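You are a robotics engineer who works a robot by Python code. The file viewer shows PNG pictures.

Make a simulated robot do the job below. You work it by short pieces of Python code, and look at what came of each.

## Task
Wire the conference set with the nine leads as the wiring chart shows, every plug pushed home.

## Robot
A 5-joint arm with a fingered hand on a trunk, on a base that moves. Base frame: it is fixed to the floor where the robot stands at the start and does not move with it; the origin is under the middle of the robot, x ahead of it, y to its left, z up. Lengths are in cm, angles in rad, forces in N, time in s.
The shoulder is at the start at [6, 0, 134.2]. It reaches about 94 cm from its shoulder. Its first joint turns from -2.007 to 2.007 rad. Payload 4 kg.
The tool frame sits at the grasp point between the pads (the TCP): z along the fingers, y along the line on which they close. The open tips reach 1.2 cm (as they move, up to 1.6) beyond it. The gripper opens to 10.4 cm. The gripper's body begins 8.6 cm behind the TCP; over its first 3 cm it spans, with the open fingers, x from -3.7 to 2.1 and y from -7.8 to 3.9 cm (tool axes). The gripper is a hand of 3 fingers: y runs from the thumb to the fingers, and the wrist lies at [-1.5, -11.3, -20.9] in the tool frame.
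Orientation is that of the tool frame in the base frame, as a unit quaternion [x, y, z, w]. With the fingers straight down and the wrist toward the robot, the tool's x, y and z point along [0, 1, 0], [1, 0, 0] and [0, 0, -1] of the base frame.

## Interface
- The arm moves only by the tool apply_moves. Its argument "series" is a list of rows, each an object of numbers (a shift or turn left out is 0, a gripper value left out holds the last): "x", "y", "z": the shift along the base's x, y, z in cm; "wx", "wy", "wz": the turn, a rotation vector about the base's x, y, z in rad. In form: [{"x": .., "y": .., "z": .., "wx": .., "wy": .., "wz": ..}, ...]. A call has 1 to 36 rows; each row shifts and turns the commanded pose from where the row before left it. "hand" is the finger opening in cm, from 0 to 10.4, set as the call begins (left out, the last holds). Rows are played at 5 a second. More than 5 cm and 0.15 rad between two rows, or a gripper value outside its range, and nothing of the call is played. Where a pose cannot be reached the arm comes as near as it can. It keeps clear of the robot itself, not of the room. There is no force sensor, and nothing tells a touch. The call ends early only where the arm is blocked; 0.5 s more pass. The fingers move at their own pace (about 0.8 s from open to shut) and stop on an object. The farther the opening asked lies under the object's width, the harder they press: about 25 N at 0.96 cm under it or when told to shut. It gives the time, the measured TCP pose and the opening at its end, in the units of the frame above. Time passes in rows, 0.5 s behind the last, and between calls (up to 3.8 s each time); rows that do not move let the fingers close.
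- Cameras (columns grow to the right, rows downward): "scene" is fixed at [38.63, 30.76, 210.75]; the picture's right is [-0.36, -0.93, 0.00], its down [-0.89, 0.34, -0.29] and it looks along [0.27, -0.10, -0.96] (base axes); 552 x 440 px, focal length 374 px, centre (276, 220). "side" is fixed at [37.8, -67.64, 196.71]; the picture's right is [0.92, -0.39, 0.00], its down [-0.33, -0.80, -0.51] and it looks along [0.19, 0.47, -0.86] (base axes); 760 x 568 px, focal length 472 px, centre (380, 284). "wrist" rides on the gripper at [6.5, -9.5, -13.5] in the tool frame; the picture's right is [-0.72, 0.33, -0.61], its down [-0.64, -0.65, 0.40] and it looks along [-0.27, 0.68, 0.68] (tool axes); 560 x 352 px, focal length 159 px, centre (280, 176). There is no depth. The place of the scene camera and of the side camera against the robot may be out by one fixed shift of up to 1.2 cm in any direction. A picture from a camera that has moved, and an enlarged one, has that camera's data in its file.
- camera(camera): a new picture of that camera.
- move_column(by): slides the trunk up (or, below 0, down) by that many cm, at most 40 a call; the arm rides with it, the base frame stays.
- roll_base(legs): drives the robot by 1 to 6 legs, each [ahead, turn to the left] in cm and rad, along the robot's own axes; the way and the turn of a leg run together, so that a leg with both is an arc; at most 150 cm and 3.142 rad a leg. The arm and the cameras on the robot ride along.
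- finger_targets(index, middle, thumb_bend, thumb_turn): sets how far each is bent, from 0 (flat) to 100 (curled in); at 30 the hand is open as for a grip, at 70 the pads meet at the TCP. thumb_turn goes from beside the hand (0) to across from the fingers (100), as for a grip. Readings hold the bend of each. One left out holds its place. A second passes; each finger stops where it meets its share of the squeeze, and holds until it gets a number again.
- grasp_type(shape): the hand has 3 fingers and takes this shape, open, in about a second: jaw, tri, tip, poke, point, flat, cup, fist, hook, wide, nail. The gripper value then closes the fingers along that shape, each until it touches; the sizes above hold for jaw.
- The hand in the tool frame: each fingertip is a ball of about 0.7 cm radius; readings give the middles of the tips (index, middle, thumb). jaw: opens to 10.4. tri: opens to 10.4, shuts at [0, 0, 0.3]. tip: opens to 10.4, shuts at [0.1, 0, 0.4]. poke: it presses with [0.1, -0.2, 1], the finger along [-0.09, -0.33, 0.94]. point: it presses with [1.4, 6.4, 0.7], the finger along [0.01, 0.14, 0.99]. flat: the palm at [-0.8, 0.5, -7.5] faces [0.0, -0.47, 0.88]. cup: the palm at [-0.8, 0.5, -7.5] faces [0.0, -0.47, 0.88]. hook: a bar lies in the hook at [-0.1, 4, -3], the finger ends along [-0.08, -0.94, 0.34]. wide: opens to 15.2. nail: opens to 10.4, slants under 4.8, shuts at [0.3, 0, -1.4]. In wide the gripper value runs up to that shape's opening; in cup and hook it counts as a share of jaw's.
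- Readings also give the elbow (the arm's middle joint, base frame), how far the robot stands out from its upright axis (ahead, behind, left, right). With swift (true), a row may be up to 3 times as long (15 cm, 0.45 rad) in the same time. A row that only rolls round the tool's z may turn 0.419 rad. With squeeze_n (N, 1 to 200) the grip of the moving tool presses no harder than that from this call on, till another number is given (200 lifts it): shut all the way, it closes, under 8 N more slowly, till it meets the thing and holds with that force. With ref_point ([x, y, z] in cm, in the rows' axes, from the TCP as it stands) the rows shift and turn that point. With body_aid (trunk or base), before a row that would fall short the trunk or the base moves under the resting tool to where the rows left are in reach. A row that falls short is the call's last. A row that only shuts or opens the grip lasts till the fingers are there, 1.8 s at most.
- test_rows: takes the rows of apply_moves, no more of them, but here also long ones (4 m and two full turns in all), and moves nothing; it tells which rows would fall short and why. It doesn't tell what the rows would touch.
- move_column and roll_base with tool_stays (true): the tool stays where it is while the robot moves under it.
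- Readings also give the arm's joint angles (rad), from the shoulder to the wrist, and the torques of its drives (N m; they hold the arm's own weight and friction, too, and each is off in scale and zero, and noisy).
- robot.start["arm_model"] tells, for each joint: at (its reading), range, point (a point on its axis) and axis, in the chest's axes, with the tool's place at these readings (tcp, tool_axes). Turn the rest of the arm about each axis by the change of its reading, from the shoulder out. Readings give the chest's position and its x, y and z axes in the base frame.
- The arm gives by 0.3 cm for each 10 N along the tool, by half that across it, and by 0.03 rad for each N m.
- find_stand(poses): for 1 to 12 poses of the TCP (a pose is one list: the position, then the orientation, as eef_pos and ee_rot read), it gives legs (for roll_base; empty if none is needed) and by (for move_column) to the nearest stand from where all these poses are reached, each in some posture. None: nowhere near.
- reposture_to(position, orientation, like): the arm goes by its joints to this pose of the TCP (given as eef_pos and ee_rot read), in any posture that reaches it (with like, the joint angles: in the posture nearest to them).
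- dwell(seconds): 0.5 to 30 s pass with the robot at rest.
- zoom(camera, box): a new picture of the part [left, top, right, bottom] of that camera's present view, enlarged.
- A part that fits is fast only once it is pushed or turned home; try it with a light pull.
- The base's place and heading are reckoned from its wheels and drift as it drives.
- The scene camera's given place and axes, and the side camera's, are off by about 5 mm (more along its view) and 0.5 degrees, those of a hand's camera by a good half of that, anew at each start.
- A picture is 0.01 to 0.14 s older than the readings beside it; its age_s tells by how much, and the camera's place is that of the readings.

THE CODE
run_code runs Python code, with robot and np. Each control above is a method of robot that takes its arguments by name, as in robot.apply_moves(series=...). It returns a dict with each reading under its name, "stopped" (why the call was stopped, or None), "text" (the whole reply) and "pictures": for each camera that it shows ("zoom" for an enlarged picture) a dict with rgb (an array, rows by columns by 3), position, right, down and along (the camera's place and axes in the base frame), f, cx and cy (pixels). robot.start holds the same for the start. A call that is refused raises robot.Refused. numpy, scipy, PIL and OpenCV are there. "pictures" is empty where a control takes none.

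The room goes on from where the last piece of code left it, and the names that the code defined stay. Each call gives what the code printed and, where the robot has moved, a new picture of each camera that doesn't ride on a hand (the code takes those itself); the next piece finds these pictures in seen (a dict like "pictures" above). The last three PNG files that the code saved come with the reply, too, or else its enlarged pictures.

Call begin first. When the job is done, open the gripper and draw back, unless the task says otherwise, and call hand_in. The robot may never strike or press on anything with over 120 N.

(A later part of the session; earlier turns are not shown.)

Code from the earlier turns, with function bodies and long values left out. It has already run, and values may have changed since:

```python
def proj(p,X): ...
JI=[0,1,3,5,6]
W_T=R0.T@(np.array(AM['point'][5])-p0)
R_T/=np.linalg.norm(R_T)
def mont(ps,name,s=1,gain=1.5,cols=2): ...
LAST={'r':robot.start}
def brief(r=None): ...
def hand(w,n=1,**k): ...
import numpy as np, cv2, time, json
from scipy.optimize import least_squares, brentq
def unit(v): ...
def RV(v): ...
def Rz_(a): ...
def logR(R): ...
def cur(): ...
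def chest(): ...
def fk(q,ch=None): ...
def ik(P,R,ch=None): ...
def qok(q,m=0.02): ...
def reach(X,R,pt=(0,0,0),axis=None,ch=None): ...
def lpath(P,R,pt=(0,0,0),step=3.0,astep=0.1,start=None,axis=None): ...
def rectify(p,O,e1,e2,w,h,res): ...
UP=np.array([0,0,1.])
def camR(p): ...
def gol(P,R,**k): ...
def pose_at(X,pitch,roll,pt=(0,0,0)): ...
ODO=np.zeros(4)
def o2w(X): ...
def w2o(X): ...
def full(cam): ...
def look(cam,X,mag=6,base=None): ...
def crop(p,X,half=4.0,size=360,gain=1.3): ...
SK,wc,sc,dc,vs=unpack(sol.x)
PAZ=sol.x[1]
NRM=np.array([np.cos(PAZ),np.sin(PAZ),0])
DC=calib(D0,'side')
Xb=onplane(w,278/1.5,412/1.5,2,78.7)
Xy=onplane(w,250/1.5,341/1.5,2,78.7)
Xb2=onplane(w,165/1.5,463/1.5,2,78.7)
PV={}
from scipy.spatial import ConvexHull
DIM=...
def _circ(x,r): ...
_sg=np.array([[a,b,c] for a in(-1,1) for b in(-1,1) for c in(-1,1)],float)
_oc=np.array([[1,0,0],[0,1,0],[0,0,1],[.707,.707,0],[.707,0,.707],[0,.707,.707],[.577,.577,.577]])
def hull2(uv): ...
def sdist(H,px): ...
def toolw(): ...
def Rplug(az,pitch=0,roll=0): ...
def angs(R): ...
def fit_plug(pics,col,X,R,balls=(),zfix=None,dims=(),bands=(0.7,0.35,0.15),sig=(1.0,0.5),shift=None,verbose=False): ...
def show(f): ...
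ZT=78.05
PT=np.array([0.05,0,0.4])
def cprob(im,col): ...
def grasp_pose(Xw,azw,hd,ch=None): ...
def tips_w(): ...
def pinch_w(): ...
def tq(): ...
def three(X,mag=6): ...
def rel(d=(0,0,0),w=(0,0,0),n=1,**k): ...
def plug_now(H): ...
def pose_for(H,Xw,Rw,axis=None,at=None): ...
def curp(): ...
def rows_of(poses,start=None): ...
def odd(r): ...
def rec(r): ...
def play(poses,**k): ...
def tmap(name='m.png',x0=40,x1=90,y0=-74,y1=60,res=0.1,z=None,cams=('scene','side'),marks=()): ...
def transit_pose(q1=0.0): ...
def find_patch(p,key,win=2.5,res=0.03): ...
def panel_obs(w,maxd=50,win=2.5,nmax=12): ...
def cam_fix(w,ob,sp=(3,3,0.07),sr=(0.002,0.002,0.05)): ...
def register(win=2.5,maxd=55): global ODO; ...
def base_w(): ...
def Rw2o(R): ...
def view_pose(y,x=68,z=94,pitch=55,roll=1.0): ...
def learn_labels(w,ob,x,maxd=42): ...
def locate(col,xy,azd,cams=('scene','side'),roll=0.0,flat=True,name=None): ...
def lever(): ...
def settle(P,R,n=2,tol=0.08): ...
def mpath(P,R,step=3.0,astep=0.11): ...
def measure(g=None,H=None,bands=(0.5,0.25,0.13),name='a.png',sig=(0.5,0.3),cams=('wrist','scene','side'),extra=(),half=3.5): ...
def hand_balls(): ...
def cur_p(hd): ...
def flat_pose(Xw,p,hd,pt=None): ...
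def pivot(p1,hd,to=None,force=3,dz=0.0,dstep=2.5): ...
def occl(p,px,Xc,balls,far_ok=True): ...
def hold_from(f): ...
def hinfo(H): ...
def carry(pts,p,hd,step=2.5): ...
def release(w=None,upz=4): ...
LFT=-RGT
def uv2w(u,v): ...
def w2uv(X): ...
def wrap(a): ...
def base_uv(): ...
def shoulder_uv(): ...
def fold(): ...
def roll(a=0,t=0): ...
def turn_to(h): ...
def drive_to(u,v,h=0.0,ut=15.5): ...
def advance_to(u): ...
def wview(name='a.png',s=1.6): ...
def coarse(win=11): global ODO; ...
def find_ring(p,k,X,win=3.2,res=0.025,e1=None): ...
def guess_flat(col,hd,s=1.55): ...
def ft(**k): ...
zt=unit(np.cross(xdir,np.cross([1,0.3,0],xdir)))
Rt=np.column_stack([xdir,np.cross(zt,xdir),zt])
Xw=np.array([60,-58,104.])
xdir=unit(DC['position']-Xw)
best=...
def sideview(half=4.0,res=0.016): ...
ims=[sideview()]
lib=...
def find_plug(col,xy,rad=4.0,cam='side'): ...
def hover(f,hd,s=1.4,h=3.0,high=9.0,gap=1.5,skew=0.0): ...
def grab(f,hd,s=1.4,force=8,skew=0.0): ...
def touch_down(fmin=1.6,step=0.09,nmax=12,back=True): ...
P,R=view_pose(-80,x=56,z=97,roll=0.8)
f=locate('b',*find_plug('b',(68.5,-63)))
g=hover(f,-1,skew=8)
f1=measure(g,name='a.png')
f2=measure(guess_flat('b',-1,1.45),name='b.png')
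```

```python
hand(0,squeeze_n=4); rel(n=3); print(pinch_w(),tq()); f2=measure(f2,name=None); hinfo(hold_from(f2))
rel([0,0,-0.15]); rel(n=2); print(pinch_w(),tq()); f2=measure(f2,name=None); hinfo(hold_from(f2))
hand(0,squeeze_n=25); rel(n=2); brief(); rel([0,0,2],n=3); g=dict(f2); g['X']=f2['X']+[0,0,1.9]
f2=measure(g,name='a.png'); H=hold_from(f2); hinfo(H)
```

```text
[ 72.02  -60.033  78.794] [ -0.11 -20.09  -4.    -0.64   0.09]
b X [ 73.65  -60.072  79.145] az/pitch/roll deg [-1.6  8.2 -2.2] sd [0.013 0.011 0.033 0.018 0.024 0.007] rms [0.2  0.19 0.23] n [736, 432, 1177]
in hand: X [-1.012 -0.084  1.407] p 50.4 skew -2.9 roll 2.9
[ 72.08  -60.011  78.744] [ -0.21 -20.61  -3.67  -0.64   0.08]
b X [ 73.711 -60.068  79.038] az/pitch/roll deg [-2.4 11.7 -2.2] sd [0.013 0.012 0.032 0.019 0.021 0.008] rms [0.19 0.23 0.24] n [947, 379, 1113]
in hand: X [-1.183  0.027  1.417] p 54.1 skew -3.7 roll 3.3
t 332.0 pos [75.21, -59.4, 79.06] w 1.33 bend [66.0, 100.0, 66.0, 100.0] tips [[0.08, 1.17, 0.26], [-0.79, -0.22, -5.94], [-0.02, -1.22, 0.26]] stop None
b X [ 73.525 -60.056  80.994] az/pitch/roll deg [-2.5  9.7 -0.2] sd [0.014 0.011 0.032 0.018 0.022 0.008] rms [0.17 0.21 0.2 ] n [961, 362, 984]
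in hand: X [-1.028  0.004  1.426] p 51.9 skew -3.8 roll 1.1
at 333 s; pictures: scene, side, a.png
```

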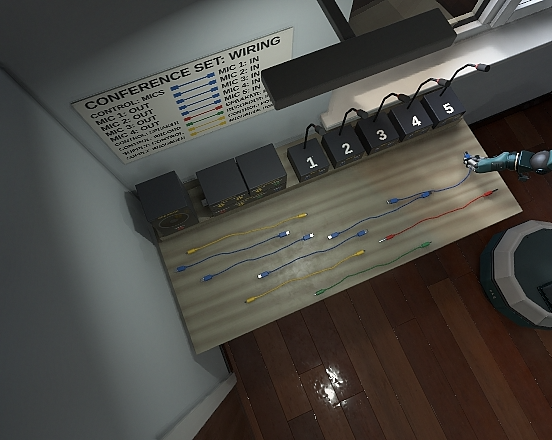

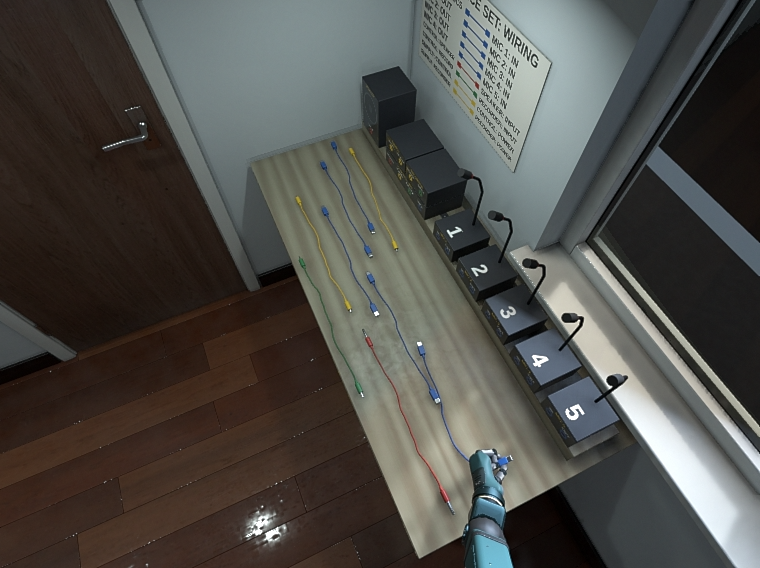

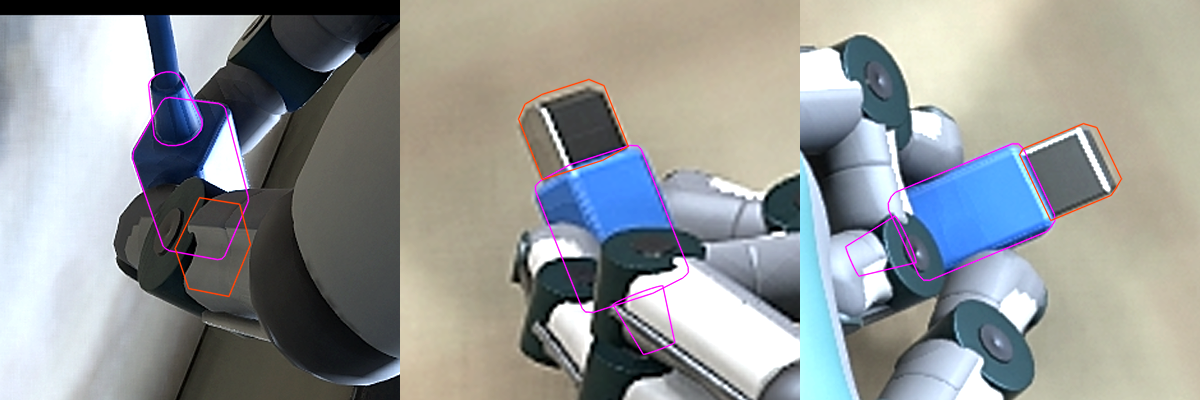

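```python
lib=r'''
from scipy.ndimage import map_coordinates, gaussian_filter1d
def parts(col,d=None):
    d=d or DIM[col]; L=d['L']; cl=d.get('cl',0.2); cw=d.get('cw',0.13)
    if col=='b':
        rr=0.14; h=np.array([L/2,d['W']/2,d['H']/2])-rr
        body=(_sg[:,None,:]*(h+rr*_oc)[None]).reshape(-1,3)+[-L/2,0,0]
        q=np.array([[1,1],[1,-1],[-1,-1],[-1,1]])*[d['nw']/2,d['nh']/2]
        nose=np.r_[np.c_[np.zeros(4),q],np.c_[np.full(4,d['nl']-cl),q],np.c_[np.full(4,d['nl']),q-cw*np.sign(q)]]
    else:
        body=np.r_[_circ(0,d['W']/2),_circ(-L,d['W']/2)]
        nose=np.r_[_circ(0,d['nw']/2),_circ(d['nl']-cl,d['nw']/2),_circ(d['nl'],d['nw']/2-cw)]
    rel=np.r_[_circ(-L,d['r0']),_circ(-L-d['rl'],d['r1'])]
    return body,rel,nose
def edge_obs(p,col,X,R,d,balls,win):
    P3=parts(col,d); UV=[proj(p,X+q@R.T) for q in P3]; HV=[ConvexHull(u).vertices for u in UV]; HH=[u[h] for u,h in zip(UV,HV)]
    s=p['f']/((X-p['position'])@p['along']); cx=(p['position']-X)@R[:,0]; img=np.asarray(p['rgb']).astype(np.float32); out=[]
    Hh,Ww=img.shape[:2]
    for k in range(3):
        hv=HV[k]; uv=UV[k]; m=len(hv); segs=[]
        # merge short hull edges into runs
        i=0
        while i<m:
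            j=i+1
            while j<m and np.linalg.norm(uv[hv[j%m]]-uv[hv[i]])<0.2*s and np.linalg.norm(uv[hv[(j+1)%m]]-uv[hv[i]])<0.4*s: j+=1
            segs.append((hv[i],hv[j%m],j-i)); i=j
        for a,b,cnt in segs:
            e=uv[b]-uv[a]; Ln=np.linalg.norm(e)
            if Ln<0.16*s: continue
            n=np.array([e[1],-e[0]])/Ln; ns=max(1,int(round(Ln/(0.4*s))))
            for t in (np.arange(ns)+0.5)/ns:
                c=uv[a]+e*t; pts=c+np.outer(np.linspace(-0.4,0.4,7)/ns,e)
                if pts.min()<win*s+2 or pts[:,0].max()>Ww-win*s-2 or pts[:,1].max()>Hh-win*s-2: continue
                ins=[sdist(H_,pts).min()<0.06*s for H_ in HH]
                if k==0 and (ins[1] and cx<-d['L'] or ins[1] and sdist(HH[1],pts).min()<0 and cx<0 or ins[2] and cx>0): continue
                if k>0 and ins[0]: continue
                if k==1 and abs((P3[1][a]-P3[1][b])[0])<0.5: continue
                Xs=X+R@(P3[k][a]*(1-t)+P3[k][b]*t)
                if len(balls) and occl(p,np.r_[pts+n*0.05*s,pts-n*0.05*s],Xs-unit(Xs-p['position'])*0.0,balls).any(): continue
                o=np.arange(-win*s-2,win*s+2.01,0.25); G=pts[:,None,:]+o[None,:,None]*n-0.5
                pr=np.stack([map_coordinates(img[...,ch],[G[...,1],G[...,0]],order=1).mean(0) for ch in range(3)],-1)
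                g=gaussian_filter1d(pr,max(2.4,0.012*s*4),axis=0,order=1)*4; gl=g.mean(1)
                mag=np.sqrt((gl**2)*(1.0 if k==2 else 0.35)+((g-gl[:,None])**2).sum(1)*(1.0 if k==2 else 2.0))
                sc_=mag*np.exp(-0.5*(o/(0.7*win*s))**2); pk=[i_ for i_ in range(1,len(o)-1) if mag[i_]>=mag[i_-1] and mag[i_]>mag[i_+1] and abs(o[i_])<=win*s+0.5]
                if not pk: continue
                i_=max(pk,key=lambda z:sc_[z])
                if mag[i_]<3.0: continue
                off=o[i_]+0.25*0.5*(mag[i_-1]-mag[i_+1])/(mag[i_-1]-2*mag[i_]+mag[i_+1]-1e-9)
                sag=0.0 if cnt==1 else -sdist(HH[k],c[None])[0]
                sg=np.hypot(0.3,0.012*s)*np.sqrt(1+(6/mag[i_])**2)*(1.5 if k==1 else 1)
                out.append((k,a,b,t,c+n*(off-sag),n,sg))
    return out
def refine(f,balls=(),wins=(0.16,0.11,0.07),dims=(),sig=(0.3,0.1),shift=None,pics=None):
    pics=pics or f['pics']; col=f['col']; X=f['X'].copy(); R=f['R'].copy(); d=dict(f['d']); d.setdefault('cl',0.2); d.setdefault('cw',0.13); X0=X.copy(); R0=R.copy()
    shift=shift or [p.get('sig',0.08) if p['cam']=='wrist' else 0.008 for p in pics]
    sh=f['sh'][:,1:].copy() if 'sh' in f and len(f['sh'])==len(pics) else np.zeros((len(pics),3)); nd=len(dims)
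    for win in wins:
        OB=[edge_obs(p,col,X+sh[i],R,d,balls,win) for i,p in enumerate(pics)]
        def res(x,detail=False):
            d2=dict(d)
            for i,k in enumerate(dims): d2[k]=d[k]+x[6+i]
            P3=parts(col,d2); R2=R@RV(x[3:6]); X2=X+x[:3]; r=[]; S_=x[6+nd:].reshape(-1,3)
            for i,(p,ob) in enumerate(zip(pics,OB)):
                if not ob: r.append(np.zeros(0)); continue
                A=proj(p,X2+S_[i]+np.array([P3[o[0]][o[1]] for o in ob])@R2.T); B=proj(p,X2+S_[i]+np.array([P3[o[0]][o[2]] for o in ob])@R2.T)
                t=np.array([o[3] for o in ob])[:,None]
                r.append((((A*(1-t)+B*t)-np.array([o[4] for o in ob]))*np.array([o[5] for o in ob])).sum(1)/np.array([o[6] for o in ob]))
            if detail: return r
            r=np.concatenate(r); r=r/np.sqrt(1+(r/2.0)**2)
            pr=[(X2-X0)/sig[0],logR(R0.T@R2)/sig[1],x[6:6+nd]/0.2,(S_/np.array(shift)[:,None]).ravel()]
            if col!='b': pr.append([x[3]/0.01])
            return np.concatenate([r]+[np.ravel(a) for a in pr])
        so=least_squares(res,np.r_[np.zeros(6+nd),sh.ravel()],x_scale=0.1); det=res(so.x,True)
        X=X+so.x[:3]; R=R@RV(so.x[3:6]); sh=so.x[6+nd:].reshape(-1,3)
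        for i,k in enumerate(dims): d[k]+=so.x[6+i]
    C=np.linalg.inv(so.jac.T@so.jac)
    out=dict(f); out.update(X=X,R=R,d=d,sd=np.sqrt(np.diag(C))[:6],rms=np.array([round(float(np.median(abs(a))),2) if len(a) else -1 for a in det]),n=[len(a) for a in det],sh=np.c_[np.zeros(len(pics)),sh],tip=X+R[:,0]*d['nl'],OB=OB,pics=pics)
    return out
def draw2(f,i,half=3.0,size=440,extra=(),gain=1.3):
    p=f['pics'][i]; X=f['X']+f['sh'][i,1:]; R=f['R']; q=crop(p,X-R[:,0]*0.5,half,size,gain); im=q['rgb'].copy(); ov=im.copy()
    for pt,c in zip(parts(f['col'],f['d']),((255,0,255),(255,0,255),(255,60,0))):
        H=hull2(proj(q,X+pt@R.T))-0.5; cv2.polylines(ov,[np.round(H*16).astype(np.int32)],True,c,1,cv2.LINE_AA,4)
    im=cv2.addWeighted(im,0.35,ov,0.65,0)
    for o in f.get('OB',[[]]*5)[i]:
        u=(o[4]-[p['cx'],p['cy']])*q['f']/p['f']+[q['cx'],q['cy']]-0.5; cv2.circle(im,tuple(np.round(u*16).astype(int).tolist()),24,(0,255,0),-1,cv2.LINE_AA,4)
    for E in extra:
        u,v=proj(q,E); cv2.drawMarker(im,(int(round(u-.5)),int(round(v-.5))),(0,255,255),cv2.MARKER_CROSS,9,1)
    return im
'''
open('lib15.py','w').write(lib); exec(lib)
ims=[]
for nm,X,az,col in (('b',Xb,np.pi/2,'b'),('b2',Xb2,-np.pi/2,'b'),('y',Xy,np.pi/2+0.1,'y')):
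    R=Rplug(az); f=fit_plug(PV[nm],col,X+R[:,0]*1.1,R,bands=(0.5,0.2)); f['pics']=PV[nm]
    f=refine(f,dims=('L','W','H','nl','nw','nh','cl','cw') if col=='b' else ('L','W','nl','nw','cl','cw')); show(f); print({k:round(float(v),3) for k,v in f['d'].items()})
    if nm=='b2': ims+=[draw2(f,i) for i in range(3)]
f=refine(f2,hand_balls()); show(f); hinfo(hold_from(f)); ims+=[draw2(f,i) for i in range(3)]
mont(ims,'a.png',1,1,3)
```

```text
b X [62.897  0.364 78.589] az/pitch/roll deg [93.1 -1.8  1.1] sd [0.011 0.018 0.039 0.027 0.026 0.007] rms [0.38 0.25 0.25] n [35, 24, 26]
{'L': 2.543, 'W': 1.443, 'H': 1.357, 'nl': 1.305, 'nw': 1.128, 'nh': 0.654, 'r0': 0.41, 'r1': 0.26, 'rl': 1.0, 'cl': 0.043, 'cw': 0.037}
b X [65.838  7.418 78.685] az/pitch/roll deg [-88.7  -0.3  -0.5] sd [0.009 0.014 0.025 0.017 0.013 0.004] rms [0.21 0.2  0.37] n [37, 29, 25]
{'L': 2.51, 'W': 1.474, 'H': 1.257, 'nl': 1.297, 'nw': 1.103, 'nh': 0.576, 'r0': 0.41, 'r1': 0.26, 'rl': 1.0, 'cl': 0.138, 'cw': -0.014}
y X [71.404 -0.11  78.637] az/pitch/roll deg [96.6 -0.5  0.6] sd [0.01  0.012 0.025 0.01  0.013 0.006] rms [0.71 0.54 0.57] n [31, 26, 25]
{'L': 2.527, 'W': 1.258, 'H': 1.26, 'nl': 0.891, 'nw': 0.552, 'r0': 0.39, 'r1': 0.27, 'rl': 1.0, 'cl': 0.178, 'cw': 0.063}
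b X [ 73.442 -60.048  80.954] az/pitch/roll deg [-3.1  6.2  4.6] sd [0.012 0.01  0.022 0.017 0.016 0.008] rms [0.22 0.74 0.72] n [3, 17, 16]
in hand: X [-0.931 -0.073  1.453] p 48.4 skew -4.4 roll -3.8
at 333 s; pictures: a.png
```

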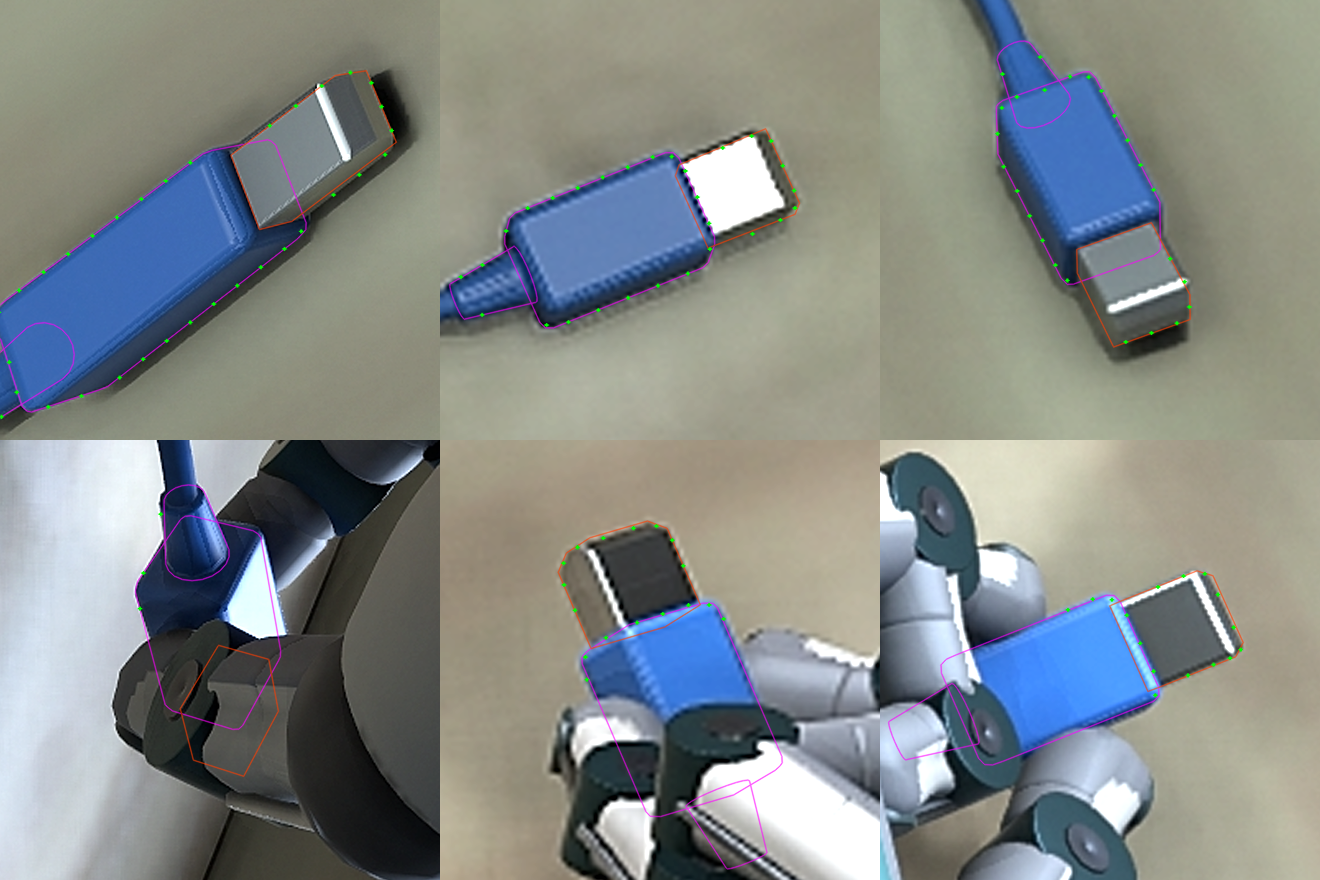

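```python
lib=r'''
def hand_balls():
    P,R=toolw(); t=np.array(LAST['r']['fingertips'],float); out=[]
    chains=((t[0],[((0,0,0),0.7),((0,1.1,-1.4),0.9),((0,1.95,-3.8),1.0),((0,1.8,-7.9),1.3)]),
            (t[2],[((0,0,0),0.82),((0.1,-0.85,-2.0),1.05),((0.2,-1.6,-5.2),1.25),((0.3,-1.4,-7.8),2.2)]),
            (t[1],[((0,0,0),0.7),((0,0.9,1.7),0.9),((0,3.6,2.2),1.0),((0,3.3,-2.5),1.2)]))
    for tip,chain in chains:
        for (a,ra),(b,rb) in zip(chain[:-1],chain[1:]):
            for s in np.linspace(0,1,6): out.append((P+R@(tip+np.array(a)*(1-s)+np.array(b)*s),ra*(1-s)+rb*s))
    for c,r in (((0,-2,-9.5),2.4),((-0.9,2,-8),2.2),((-0.9,0,-10),2.8),((-1.5,-3,-12.5),3.2),((-1.5,-6,-15),3.6),((-1.5,-9,-18),4),((-1.5,-11.3,-21),4.8),((6.5,-10,-14),2.0)):
        out.append((P+R@np.array(c),r))
    return out
def occl(p,px,Xc,balls,far_ok=True):
    d=np.array(p['along'])+np.outer((px[:,0]-p['cx'])/p['f'],p['right'])+np.outer((px[:,1]-p['cy'])/p['f'],p['down'])
    d/=np.linalg.norm(d,axis=1)[:,None]; D=np.linalg.norm(Xc-p['position'])
    V=np.array([b[0] for b in balls])-p['position']; r=np.array([b[1] for b in balls]); k=np.linalg.norm(V,axis=1)>r+1; V=V[k]; r=r[k]
    t=d@V.T; h=r*r-((V*V).sum(1)-t*t)
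    return ((h>0)&(t>0)&(t-np.sqrt(np.maximum(h,0))<D+0.1)).any(1)
def fixcam(p,x,cp0):
    q=dict(p); cR=RV(x[3:])@camR(p); q.update(position=np.array(p['position'])+x[:3],right=cR[:,0],down=cR[:,1],along=cR[:,2]); return q
def precise(g,name='a.png',extra=(),lm=True,coarse_=True,half=3.0,sig=(0.5,0.2),cams=('wrist','scene','side'),quiet=False):
    w=full('wrist'); pics=[look(c,g['X'],6,w if c=='wrist' else None) for c in cams]; B=hand_balls(); x=None
    if lm and 'wrist' in cams:
        ob=panel_obs(w,42,1.2,7)
        if len(ob)>=4:
            x,e=cam_fix(w,ob,sp=(0.25,0.25,0.15),sr=(0.003,0.003,0.005))
            if (e<0.8).sum()>=4: pics[0]=fixcam(pics[0],x,None); pics[0]['sig']=0.025
            if not quiet: print('lm',len(ob),e.round(1),x.round(3))
    f=dict(g); f.pop('sh',None)
    if coarse_:
        f=fit_plug(pics,g['col'],g['X'],g['R'],balls=B,bands=(0.45,0.2) if coarse_ is True else coarse_,sig=sig,shift=[p.get('sig',0.08) if p['cam']=='wrist' else 0.01 for p in pics])
    f['pics']=pics; f=refine(f,B); f['camfix']=x
    if not quiet: show(f)
    if name: mont([draw2(f,i,half,extra=extra) for i in range(len(pics))],name,1,1,3)
    return f
def Rsock(): return Rplug(PAZ)
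def need_line(H,k):
    """wrist point (u,v,z) and azimuth (table frame) that a level insertion needs"""
    R=Rsock()@H['R'].T; P=SK[k]-NRM*0.6-R@H['X']; Wp=P+R@W_T; r=R@R_T
    return np.r_[w2uv(Wp),Wp[2]],wrap(np.arctan2(r[1],r[0])-PAZ)
def plan_station(H,k):
    Wp,ps=need_line(H,k); us,vs_=shoulder_uv(); zs=chest()[0][2]
    u_need=Wp[0]-(Wp[1]-vs_)/np.tan(ps); print('wrist',Wp,'psi',np.degrees(ps).round(1),'now',np.degrees(np.arctan2(Wp[1]-vs_,Wp[0]-us)).round(1),'shoulder',(round(us,1),round(vs_,1)),'u for this v',round(u_need,1),'dist',np.hypot((Wp[0]-u_need)/np.cos(ps),zs-Wp[2]).round(1))
    for u in (24,27,30): print('  u',u,'v',(Wp[1]-(Wp[0]-u)*np.tan(ps)).round(1),'dist',np.hypot((Wp[0]-u)/np.cos(ps),zs-Wp[2]).round(1),end='')
    print(); return Wp,ps
'''
open('lib16.py','w').write(lib); exec(lib)
DIM['b'].update(L=2.52,W=1.45,H=1.22,nl=1.3,nw=1.16,nh=0.8,cl=0.15,cw=0.07)
DIM['y'].update(nl=0.9,cl=0.18,cw=0.09)
f=precise(plug_now(H)); H=hold_from(f); hinfo(H); plan_station(H,'m5i')
```

```text
b X [ 73.463 -60.1    80.877] az/pitch/roll deg [-3.8  6.2 -2.6] sd [0.011 0.015 0.029 0.04  0.013 0.009] rms [0.28 0.34 0.61] n [4, 18, 14]
in hand: X [-0.922 -0.089  1.485] p 48.4 skew -5.2 roll 3.4
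wrist [ 70.89  -71.239 101.777] psi 55.2 now 36.8 shoulder (np.float64(18.4), np.float64(-110.6)) u for this v 43.5 dist 51.2
  u 24 v -138.7 dist 84.1  u 27 v -134.4 dist 79.0  u 30 v -130.0 dist 73.9
at 333 s; pictures: a.png
```

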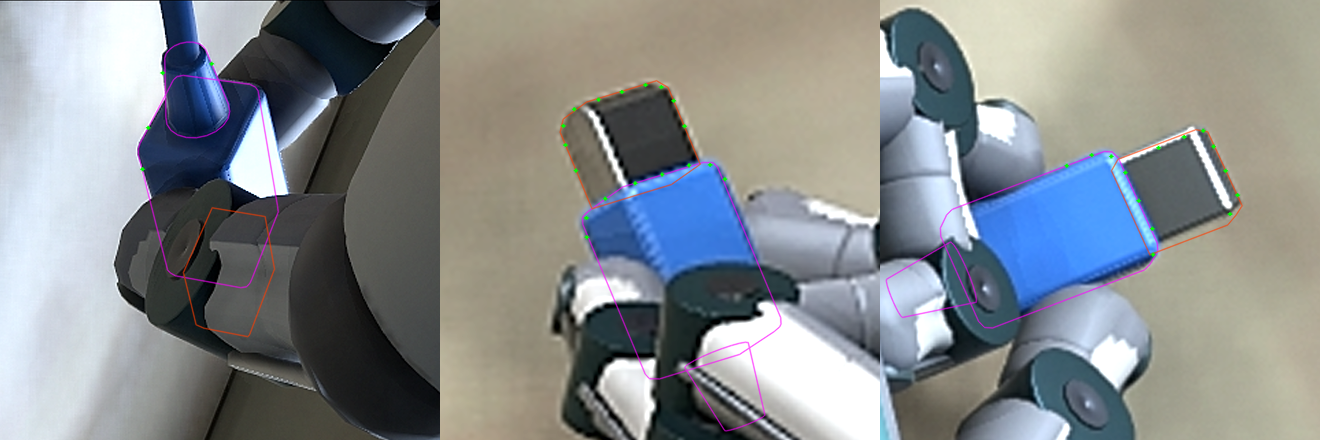

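```python
rel([0,0,-1.85],n=3); pivot(np.radians(75),-1,to=(70,-61.5),force=4); release(3.2,6)
P,R=view_pose(-80,x=56,z=97,roll=0.8); play(mpath(P,R))
f=locate('b',*find_plug('b',(69,-62.5)))
g=hover(f,-1,skew=16,gap=1.7); p=grab(g,-1,force=10,skew=16)
f1=measure(g,name='a.png'); hinfo(hold_from(f1))
pivot(np.radians(39),-1,to=(72,-60),force=4); print(tq())
hand(0,squeeze_n=25); rel(n=2); brief(); g=guess_flat('b',-1,1.45); rel([0,0,2],n=3); g['X']=g['X']+[0,0,2.0]
f2=measure(g,name='b.png'); H=hold_from(f2); hinfo(H); plan_station(H,'m5i')
```

```text
pivot [42.2    1.356] [ 74.69  -25.418] [ 70.178 -61.524  79.021]
t 338.0 pos [73.51, -60.86, 79.42] w 1.43 bend [65.0, 98.0, 65.0, 100.0] tips [[0.03, 1.34, 0.35], [-0.75, -0.3, -5.46], [0.08, -1.26, 0.33]] stop None
found [ 70.5  -62.1  -42.     0.93]
b X [ 71.478 -62.891  78.674] az/pitch/roll deg [-40.2  -0.5   1.6] sd [0.01  0.011 0.021 0.014 0.011 0.003] rms [0.13 0.14] n [967, 2623]
p 96.9 q [-0.739  1.172  0.     1.358  0.    -0.044  0.198]
wrist sees it shifted by [-0.321  0.002  0.005] n [5521] rms [0.05]
touch 1.29:-0.3 1.00:0.1 0.88:0.7 0.67:0.1 0.68:0.4 0.64:1.6
t 354.3 pos [73.41, -61.69, 79.18] w 1.17 bend [66.0, 96.0, 65.0, 100.0] tips [[0.06, 1.2, 0.37], [-0.94, -0.32, -5.24], [-0.03, -1.32, 0.33]] stop None
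b X [ 71.03  -63.27   78.705] az/pitch/roll deg [-47.1  -0.   -1.8] sd [0.015 0.014 0.031 0.022 0.011 0.006] rms [0.12 0.18 0.09] n [2604, 547, 856]
in hand: X [-1.331  0.198  0.391] p 96.7 skew 8.9 roll 1.7
pivot [ 96.763 -55.801] [39.175  3.162] [ 71.925 -59.955  78.799]
t 360.5 pos [75.04, -59.34, 79.09] w 0.99 bend [64.0, 99.0, 65.0, 100.0] tips [[-0.07, 1.25, 0.4], [-0.94, -0.22, -5.52], [0.06, -1.36, 0.25]] stop None
[ -0.02 -20.29  -3.78  -0.69   0.1 ]
t 361.6 pos [75.07, -59.35, 79.09] w 1.13 bend [66.0, 100.0, 66.0, 100.0] tips [[0.09, 1.15, 0.45], [-0.89, -0.23, -5.8], [0.12, -1.31, 0.24]] stop None
b X [ 73.488 -59.901  80.816] az/pitch/roll deg [-0.2  3.6 -0.9] sd [0.013 0.011 0.03  0.013 0.022 0.005] rms [0.25 0.24 0.33] n [1081, 433, 1407]
in hand: X [-0.731 -0.132  1.44 ] p 42.7 skew -3.2 roll 1.2
wrist [ 69.002 -70.162 100.872] psi 49.5 now 38.6 shoulder (np.float64(18.4), np.float64(-110.6)) u for this v 34.4 dist 56.5
  u 24 v -122.8 dist 71.8  u 27 v -119.3 dist 67.4  u 30 v -115.8 dist 63.0
at 363 s; pictures: scene, side, a.png, b.png
```

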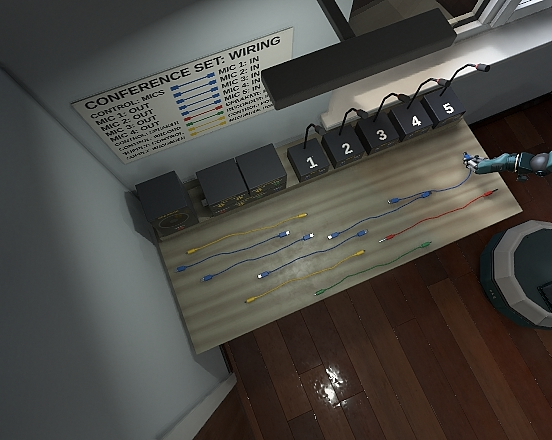

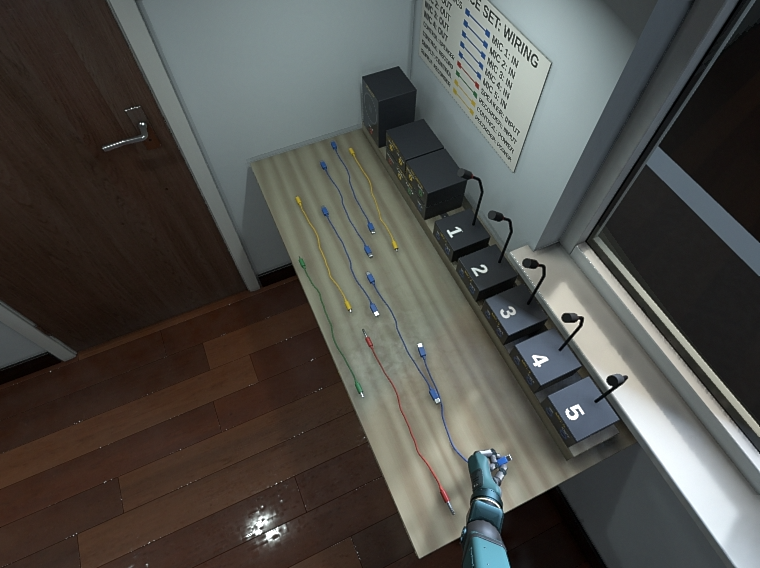

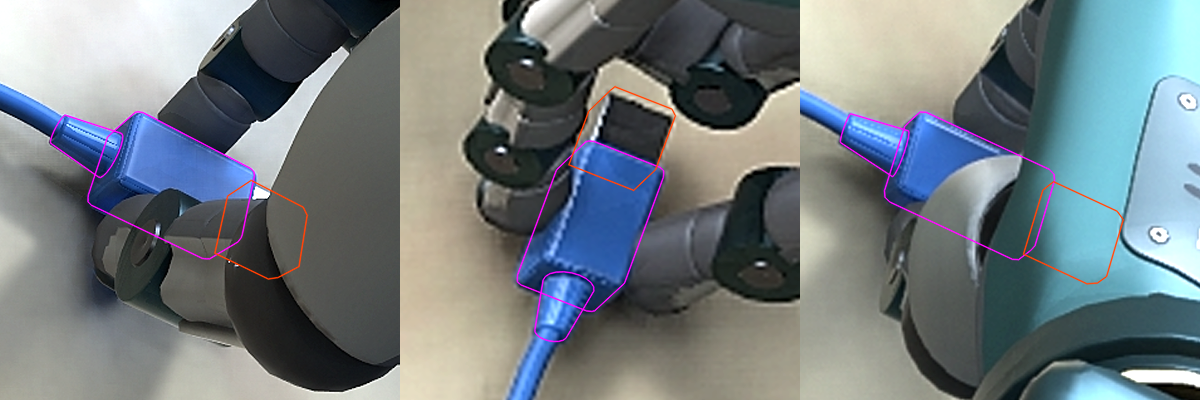

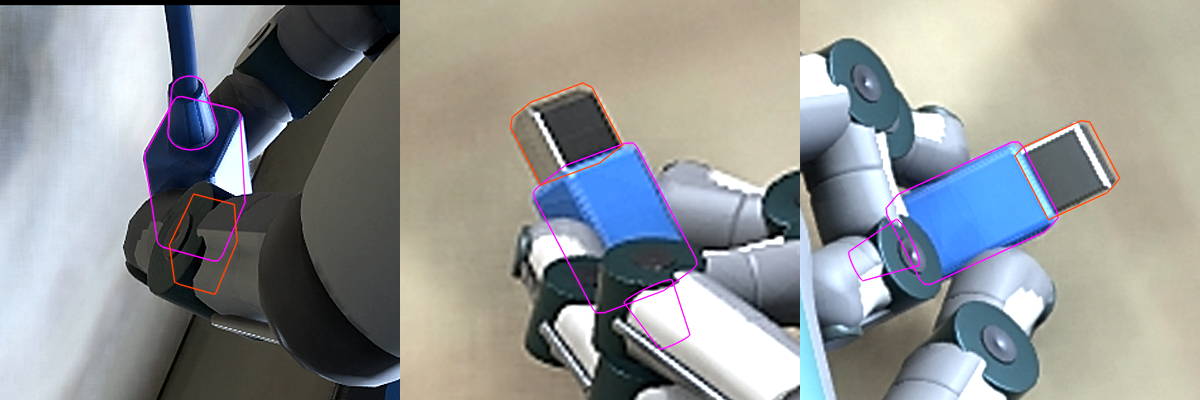

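```python
lib=r'''
def go_plug(H,Xw,Rw,axis=None,at=(0,0,0),step=2.5,**k):
    P,R=pose_for(H,Xw,Rw,axis,at); pt=H['X']+H['R']@np.asarray(at,float)
    play(lpath(P,R,pt=pt,step=step,**k)); return P,R
def drive_holding(H,a=0.0,t=0.0,maxmove=8.0):
    """drive with a plug in the hand; the plug stays within maxmove/2 of where it is"""
    g=plug_now(H); X0=g['X']; R0=g['R']; c,h=base_w(); rad=np.linalg.norm(X0[:2]-c)
    n=int(np.ceil((abs(a)+abs(t)*rad)/maxmove)); done_a=0; h0=base_uv()[1]
    for i in range(n):
        c,h=base_w(); da=a/n; dt=wrap(h0+t*(i+1)/n-base_uv()[1]) if t else 0.0
        d=np.r_[da*np.cos(h)-dt*(X0[1]-c[1]),da*np.sin(h)+dt*(X0[0]-c[0]),0]
        go_plug(H,X0-d/2,Rz_(-dt/2)@R0); roll(da,dt)
    go_plug(H,X0,R0); print('base',base_uv(),'shoulder',shoulder_uv())
def report(f,k):
    d=f['tip']-SK[k]; a=np.degrees(angs(Rsock().T@f['R'])); a[2]=(a[2]+90)%180-90
    print('%s: tip depth %.2f left %.3f up %.3f | yaw %.1f pitch %.1f roll %.1f | body gap %.2f'%(k,d@NRM,d@LFT,d[2],*a,-(f['X']-SK[k])@NRM)); return np.array([d@NRM,d@LFT,d[2]]),a
'''
open('lib17.py','w').write(lib); exec(lib)
go_plug(H,[72,-58,86],Rsock())
drive_holding(H,a=16)
coarse(); register(); plan_station(H,'m5i')
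k='m5i'; go_plug(H,SK[k]-NRM*3.3,Rsock()); 
f=precise(plug_now(H),extra=[SK[k]]); report(f,k); hinfo(hold_from(f))
```

```text
base (array([  28.132, -110.744]), np.float64(-0.026335942828562775)) shoulder [  34.13  -110.902]
3 0.3 [ 0.1 -1.3]; 4 0.61 [3.5 6.6]; 5 0.75 [1.9 0.8]; coarse 0.0
too few landmarks ['m5i', 'm5i*']
wrist [ 69.002 -70.162 100.872] psi 49.5 now 50.5 shoulder (np.float64(36.0), np.float64(-110.2)) u for this v 34.7 dist 56.0
  u 24 v -122.8 dist 71.8  u 27 v -119.3 dist 67.4  u 30 v -115.8 dist 63.0
b X [ 81.581 -55.505  85.923] az/pitch/roll deg [18.5 -9.4  9.7] sd [0.028 0.053 0.062 0.042 0.02  0.037] rms [0.43 0.26 2.01] n [4, 4, 4]
m5i: tip depth -3.98 left -0.159 up 0.311 | yaw 16.6 pitch -9.4 roll 9.7 | body gap 5.21
in hand: X [ 0.229 -0.603 -0.153] p 33.5 skew 11.0 roll -5.7
at 372 s; pictures: scene, side, a.png
```

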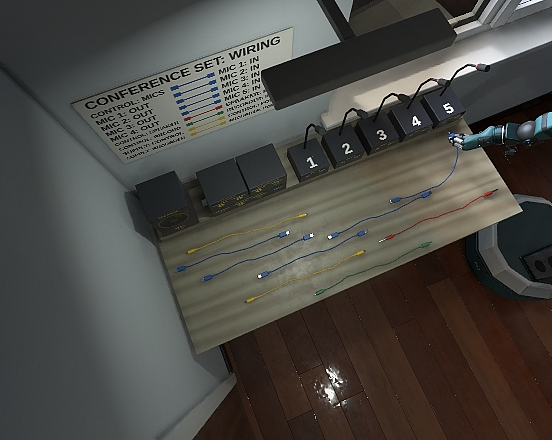

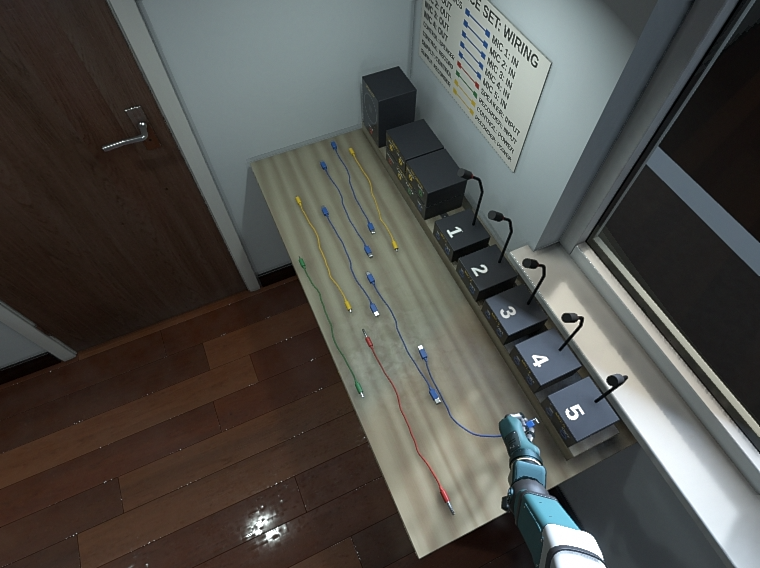

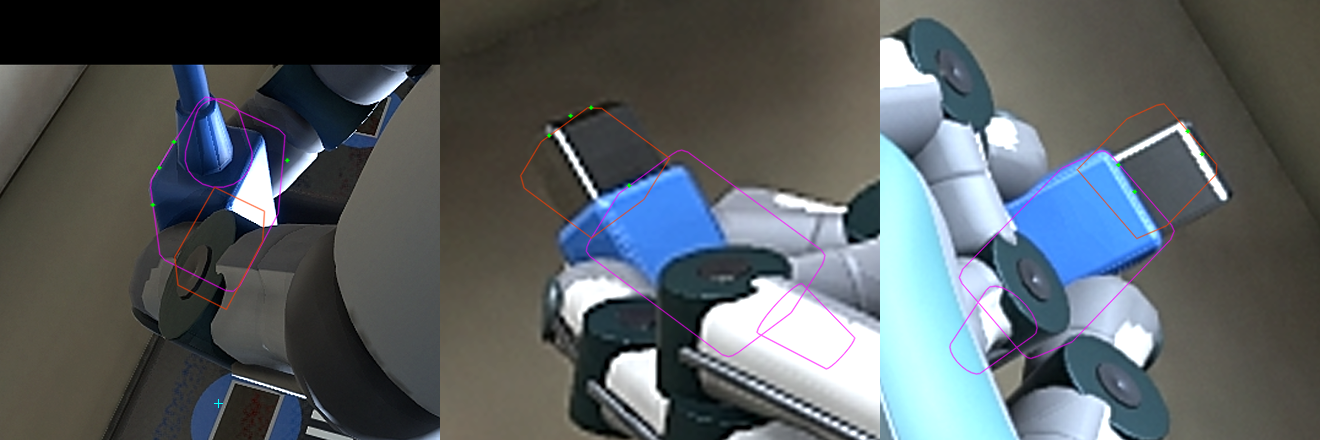

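```python
ODO[:2]-=[1.9,0.8]; print(ODO)
def reg_by_plug(H,bands=(0.9,0.4,0.15)):
    global ODO
    g=plug_now(H); pics=[look(c,g['X']) for c in ('scene','side')]
    f=fit_plug(pics,g['col'],g['X'],g['R'],balls=hand_balls(),bands=bands,sig=(1.0,0.02)); d=f['X']-g['X']; print('plug offset',d,f['rms'],f['n'])
    ODO=ODO.copy(); ODO[:2]+=d[:2]
reg_by_plug(H)
f=precise(plug_now(H),extra=[SK[k]]); report(f,k); hinfo(hold_from(f)); wview('b.png',2)
```

```text
[-3.773 -1.117  0.     0.006]
plug offset [0.307 0.228 0.187] [0.18 0.19] [510, 1181]
b X [ 81.71  -55.551  85.618] az/pitch/roll deg [1.3 0.3 1.2] sd [0.012 0.01  0.025 0.02  0.014 0.009] rms [0.17 0.38 0.29] n [4, 14, 15]
m5i: tip depth -3.78 left -0.590 up 0.225 | yaw -0.7 pitch 0.3 roll 1.2 | body gap 5.08
in hand: X [-0.693 -0.251  1.361] p 44.0 skew -5.7 roll 0.9
at 372 s; pictures: a.png, b.png
```

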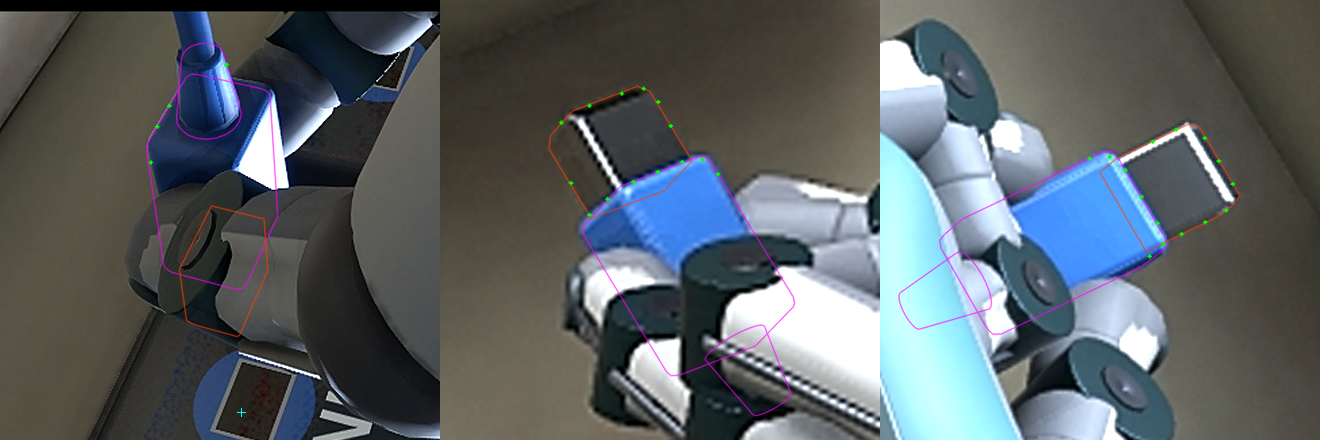

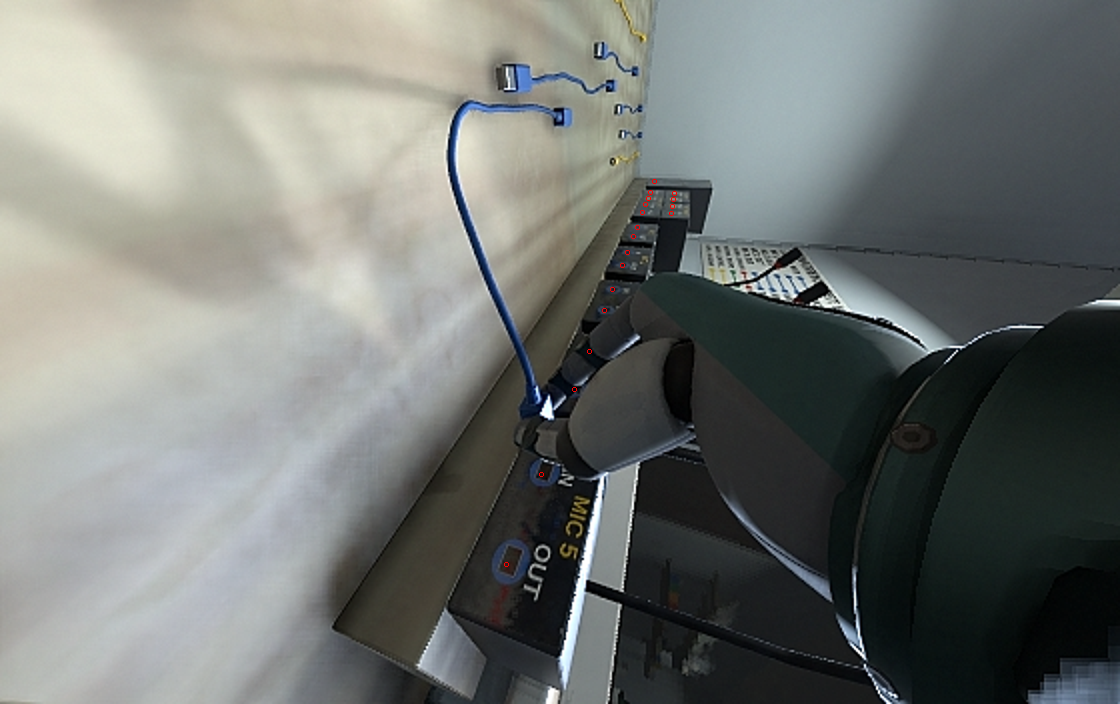

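```python
lib=r'''
def hrel(f):
    P,R=curp(); P=o2w(P); R=Rz_(ODO[3])@R; return dict(X=R.T@(f['X']-P),R=R.T@f['R'],col=f['col'],d=f['d'])
def servo(f,k,depth,off=(0,0),axis=None,step=0.6,turn=True):
    Hh=hrel(f); Rw=Rsock() if turn else f['R']
    if turn and f['col']=='b' and f['R'][2,2]<0: Rw=Rw@RV([np.pi,0,0])
    if turn and f['col']!='b':
        a=f['R'][:,0]; ax=np.cross(a,NRM); Rw=RV(unit(ax)*np.arcsin(np.linalg.norm(ax)))@f['R']; axis='roll'
    P,R=pose_for(Hh,SK[k]+NRM*depth+LFT*off[0]+UP*off[1],Rw,axis,at=(f['d']['nl'],0,0))
    play(lpath(P,R,pt=Hh['X']+Hh['R'][:,0]*f['d']['nl'],step=step,start=curp(),astep=0.04))
    Pw=o2w(P); Rw=Rz_(ODO[3])@R; X=Pw+Rw@Hh['X']; Rp=Rw@Hh['R']
    return dict(X=X,R=Rp,col=f['col'],d=f['d'],tip=X+Rp[:,0]*f['d']['nl'])
def jac():
    q=ik(*curp()); P,R=fk(q); J=[]
    for i in JI:
        q2=q.copy(); q2[i]+=1e-4; P2,R2=fk(q2); J.append(((P2+R2@PT)-(P+R@PT))/1e-4/100)
    return np.array(J)
def force(t0,t=None):
    """force of the hand on the world, in (depth, left, up), from the change of the joint torques"""
    J=jac(); w_=1/np.array([0.25,0.35,0.3,0.1,0.05]); t=tq() if t is None else t
    F=np.linalg.lstsq(J*w_[:,None],(t-t0)*w_,rcond=None)[0]; F=Rz_(ODO[3])@F
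    return np.array([F@NRM,F@LFT,F[2]])
def tq0(n=3): return np.mean([np.array(rel()['joint torques'])[[0,1,3,5,6]] for _ in range(n)],0)
def nudge(d,pt=None,axis=None):
    """shift the pinch point by d=(depth,left,up), keeping the orientation as far as the joints allow"""
    P,R=curp(); pt=PT+R.T@Rw2o(np.eye(3))@NRM*2.0 if pt is None else pt
    dw=Rz_(-ODO[3])@(NRM*d[0]+LFT*d[1]+UP*d[2]); n=max(1,int(np.ceil(np.linalg.norm(d)/0.5)))
    play([reach(P+R@pt+dw*(i+1)/n,R,pt,axis) for i in range(n)])
'''
open('lib18.py','w').write(lib); exec(lib)
g=servo(f,k,-0.5); f=precise(g,extra=[SK[k]],name=None); report(f,k)
g=servo(f,k,-0.4); f=precise(g,extra=[SK[k]]); report(f,k); hinfo(hold_from(f))
```

```text
lm 4 [0.  0.3 0.2 0.1] [-0.053 -0.167 -0.088  0.001  0.    -0.001]
b X [ 85.163 -54.787  85.336] az/pitch/roll deg [ 2.5  4.4 -0.5] sd [0.011 0.009 0.02  0.021 0.01  0.007] rms [0.33 0.48 0.75] n [4, 16, 15]
m5i: tip depth -0.31 left 0.083 up 0.036 | yaw 0.6 pitch 4.4 roll -0.5 | body gap 1.61
lm 4 [0.  0.3 0.2 0.1] [-0.001 -0.164  0.024  0.001 -0.    -0.   ]
b X [ 85.141 -54.872  85.38 ] az/pitch/roll deg [ 0.5  1.  -0.5] sd [0.011 0.01  0.02  0.022 0.01  0.007] rms [0.22 0.28 0.3 ] n [4, 16, 14]
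m5i: tip depth -0.33 left -0.046 up 0.005 | yaw -1.4 pitch 1.0 roll -0.5 | body gap 1.63
in hand: X [-0.909 -0.02   1.442] p 47.7 skew -3.7 roll 0.8
at 374 s; pictures: scene, side, a.png
```

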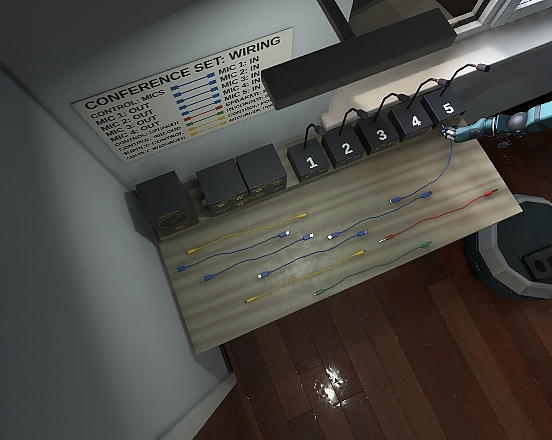

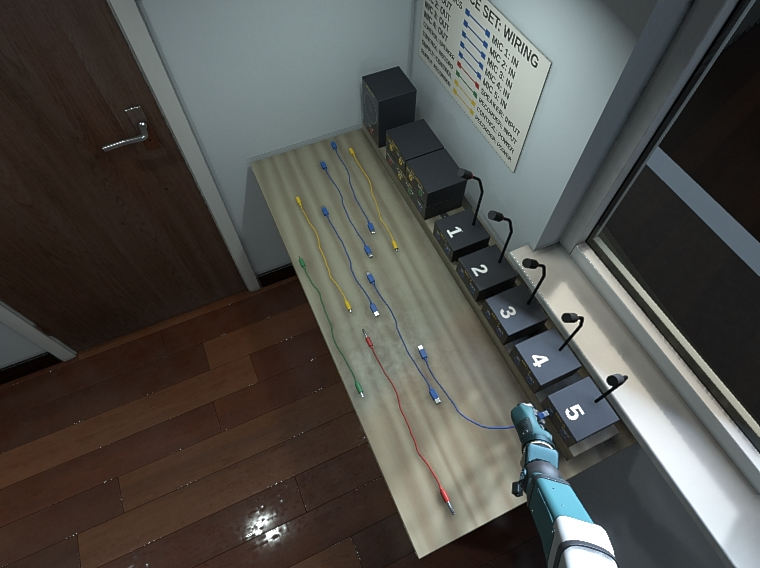

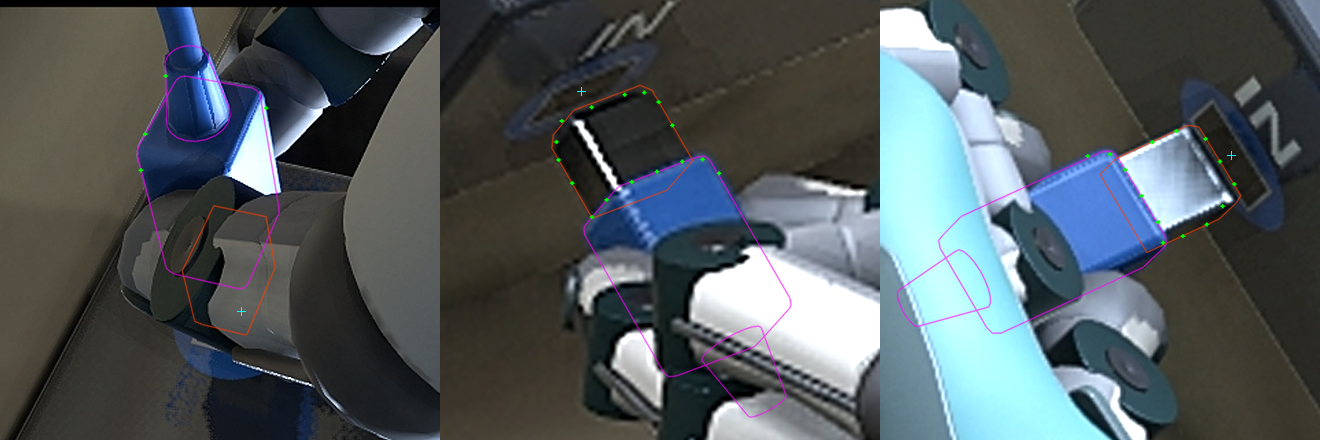

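```python
def advance(total,step=0.15,fmax=7.0,t0=None,side=(0,0)):
    t0=tq0() if t0 is None else t0; p0=pinch_w(); n=int(round(total/step)); log=[]
    for i in range(n):
        nudge([step,side[0]/n,side[1]/n]); F=force(t0); d=pinch_w()-p0
        log.append('%.2f>%.2f F(%.1f %.1f %.1f)'%((i+1)*step,d@NRM,*F))
        if F[0]>fmax or np.linalg.norm(F[1:])>fmax*1.3: break
    print(' | '.join(log)); return t0,d,F
t0,d,F=advance(0.9,side=(0.04,0))
g=dict(f); g['X']=f['X']+d
f=precise(g,extra=[SK[k]]); report(f,k)
```

```text
0.15>-0.02 F(0.8 1.0 -1.2) | 0.30>0.26 F(-0.5 -1.1 0.8) | 0.45>0.34 F(-1.5 -2.0 2.1) | 0.60>0.54 F(0.5 -0.4 0.8) | 0.75>0.69 F(2.2 -1.2 1.0) | 0.90>0.77 F(2.8 -0.5 0.6)
lm 5 [0.  0.1 0.3 0.2 0.1] [-0.053 -0.191 -0.072  0.001  0.     0.002]
b X [ 85.854 -54.817  85.378] az/pitch/roll deg [-0.2 -0.1 -1.2] sd [0.012 0.009 0.02  0.022 0.011 0.007] rms [0.29 0.27 0.44] n [2, 14, 16]
m5i: tip depth 0.38 left -0.032 up -0.022 | yaw -2.2 pitch -0.1 roll -1.2 | body gap 0.92
at 378 s; pictures: scene, side, a.png
```

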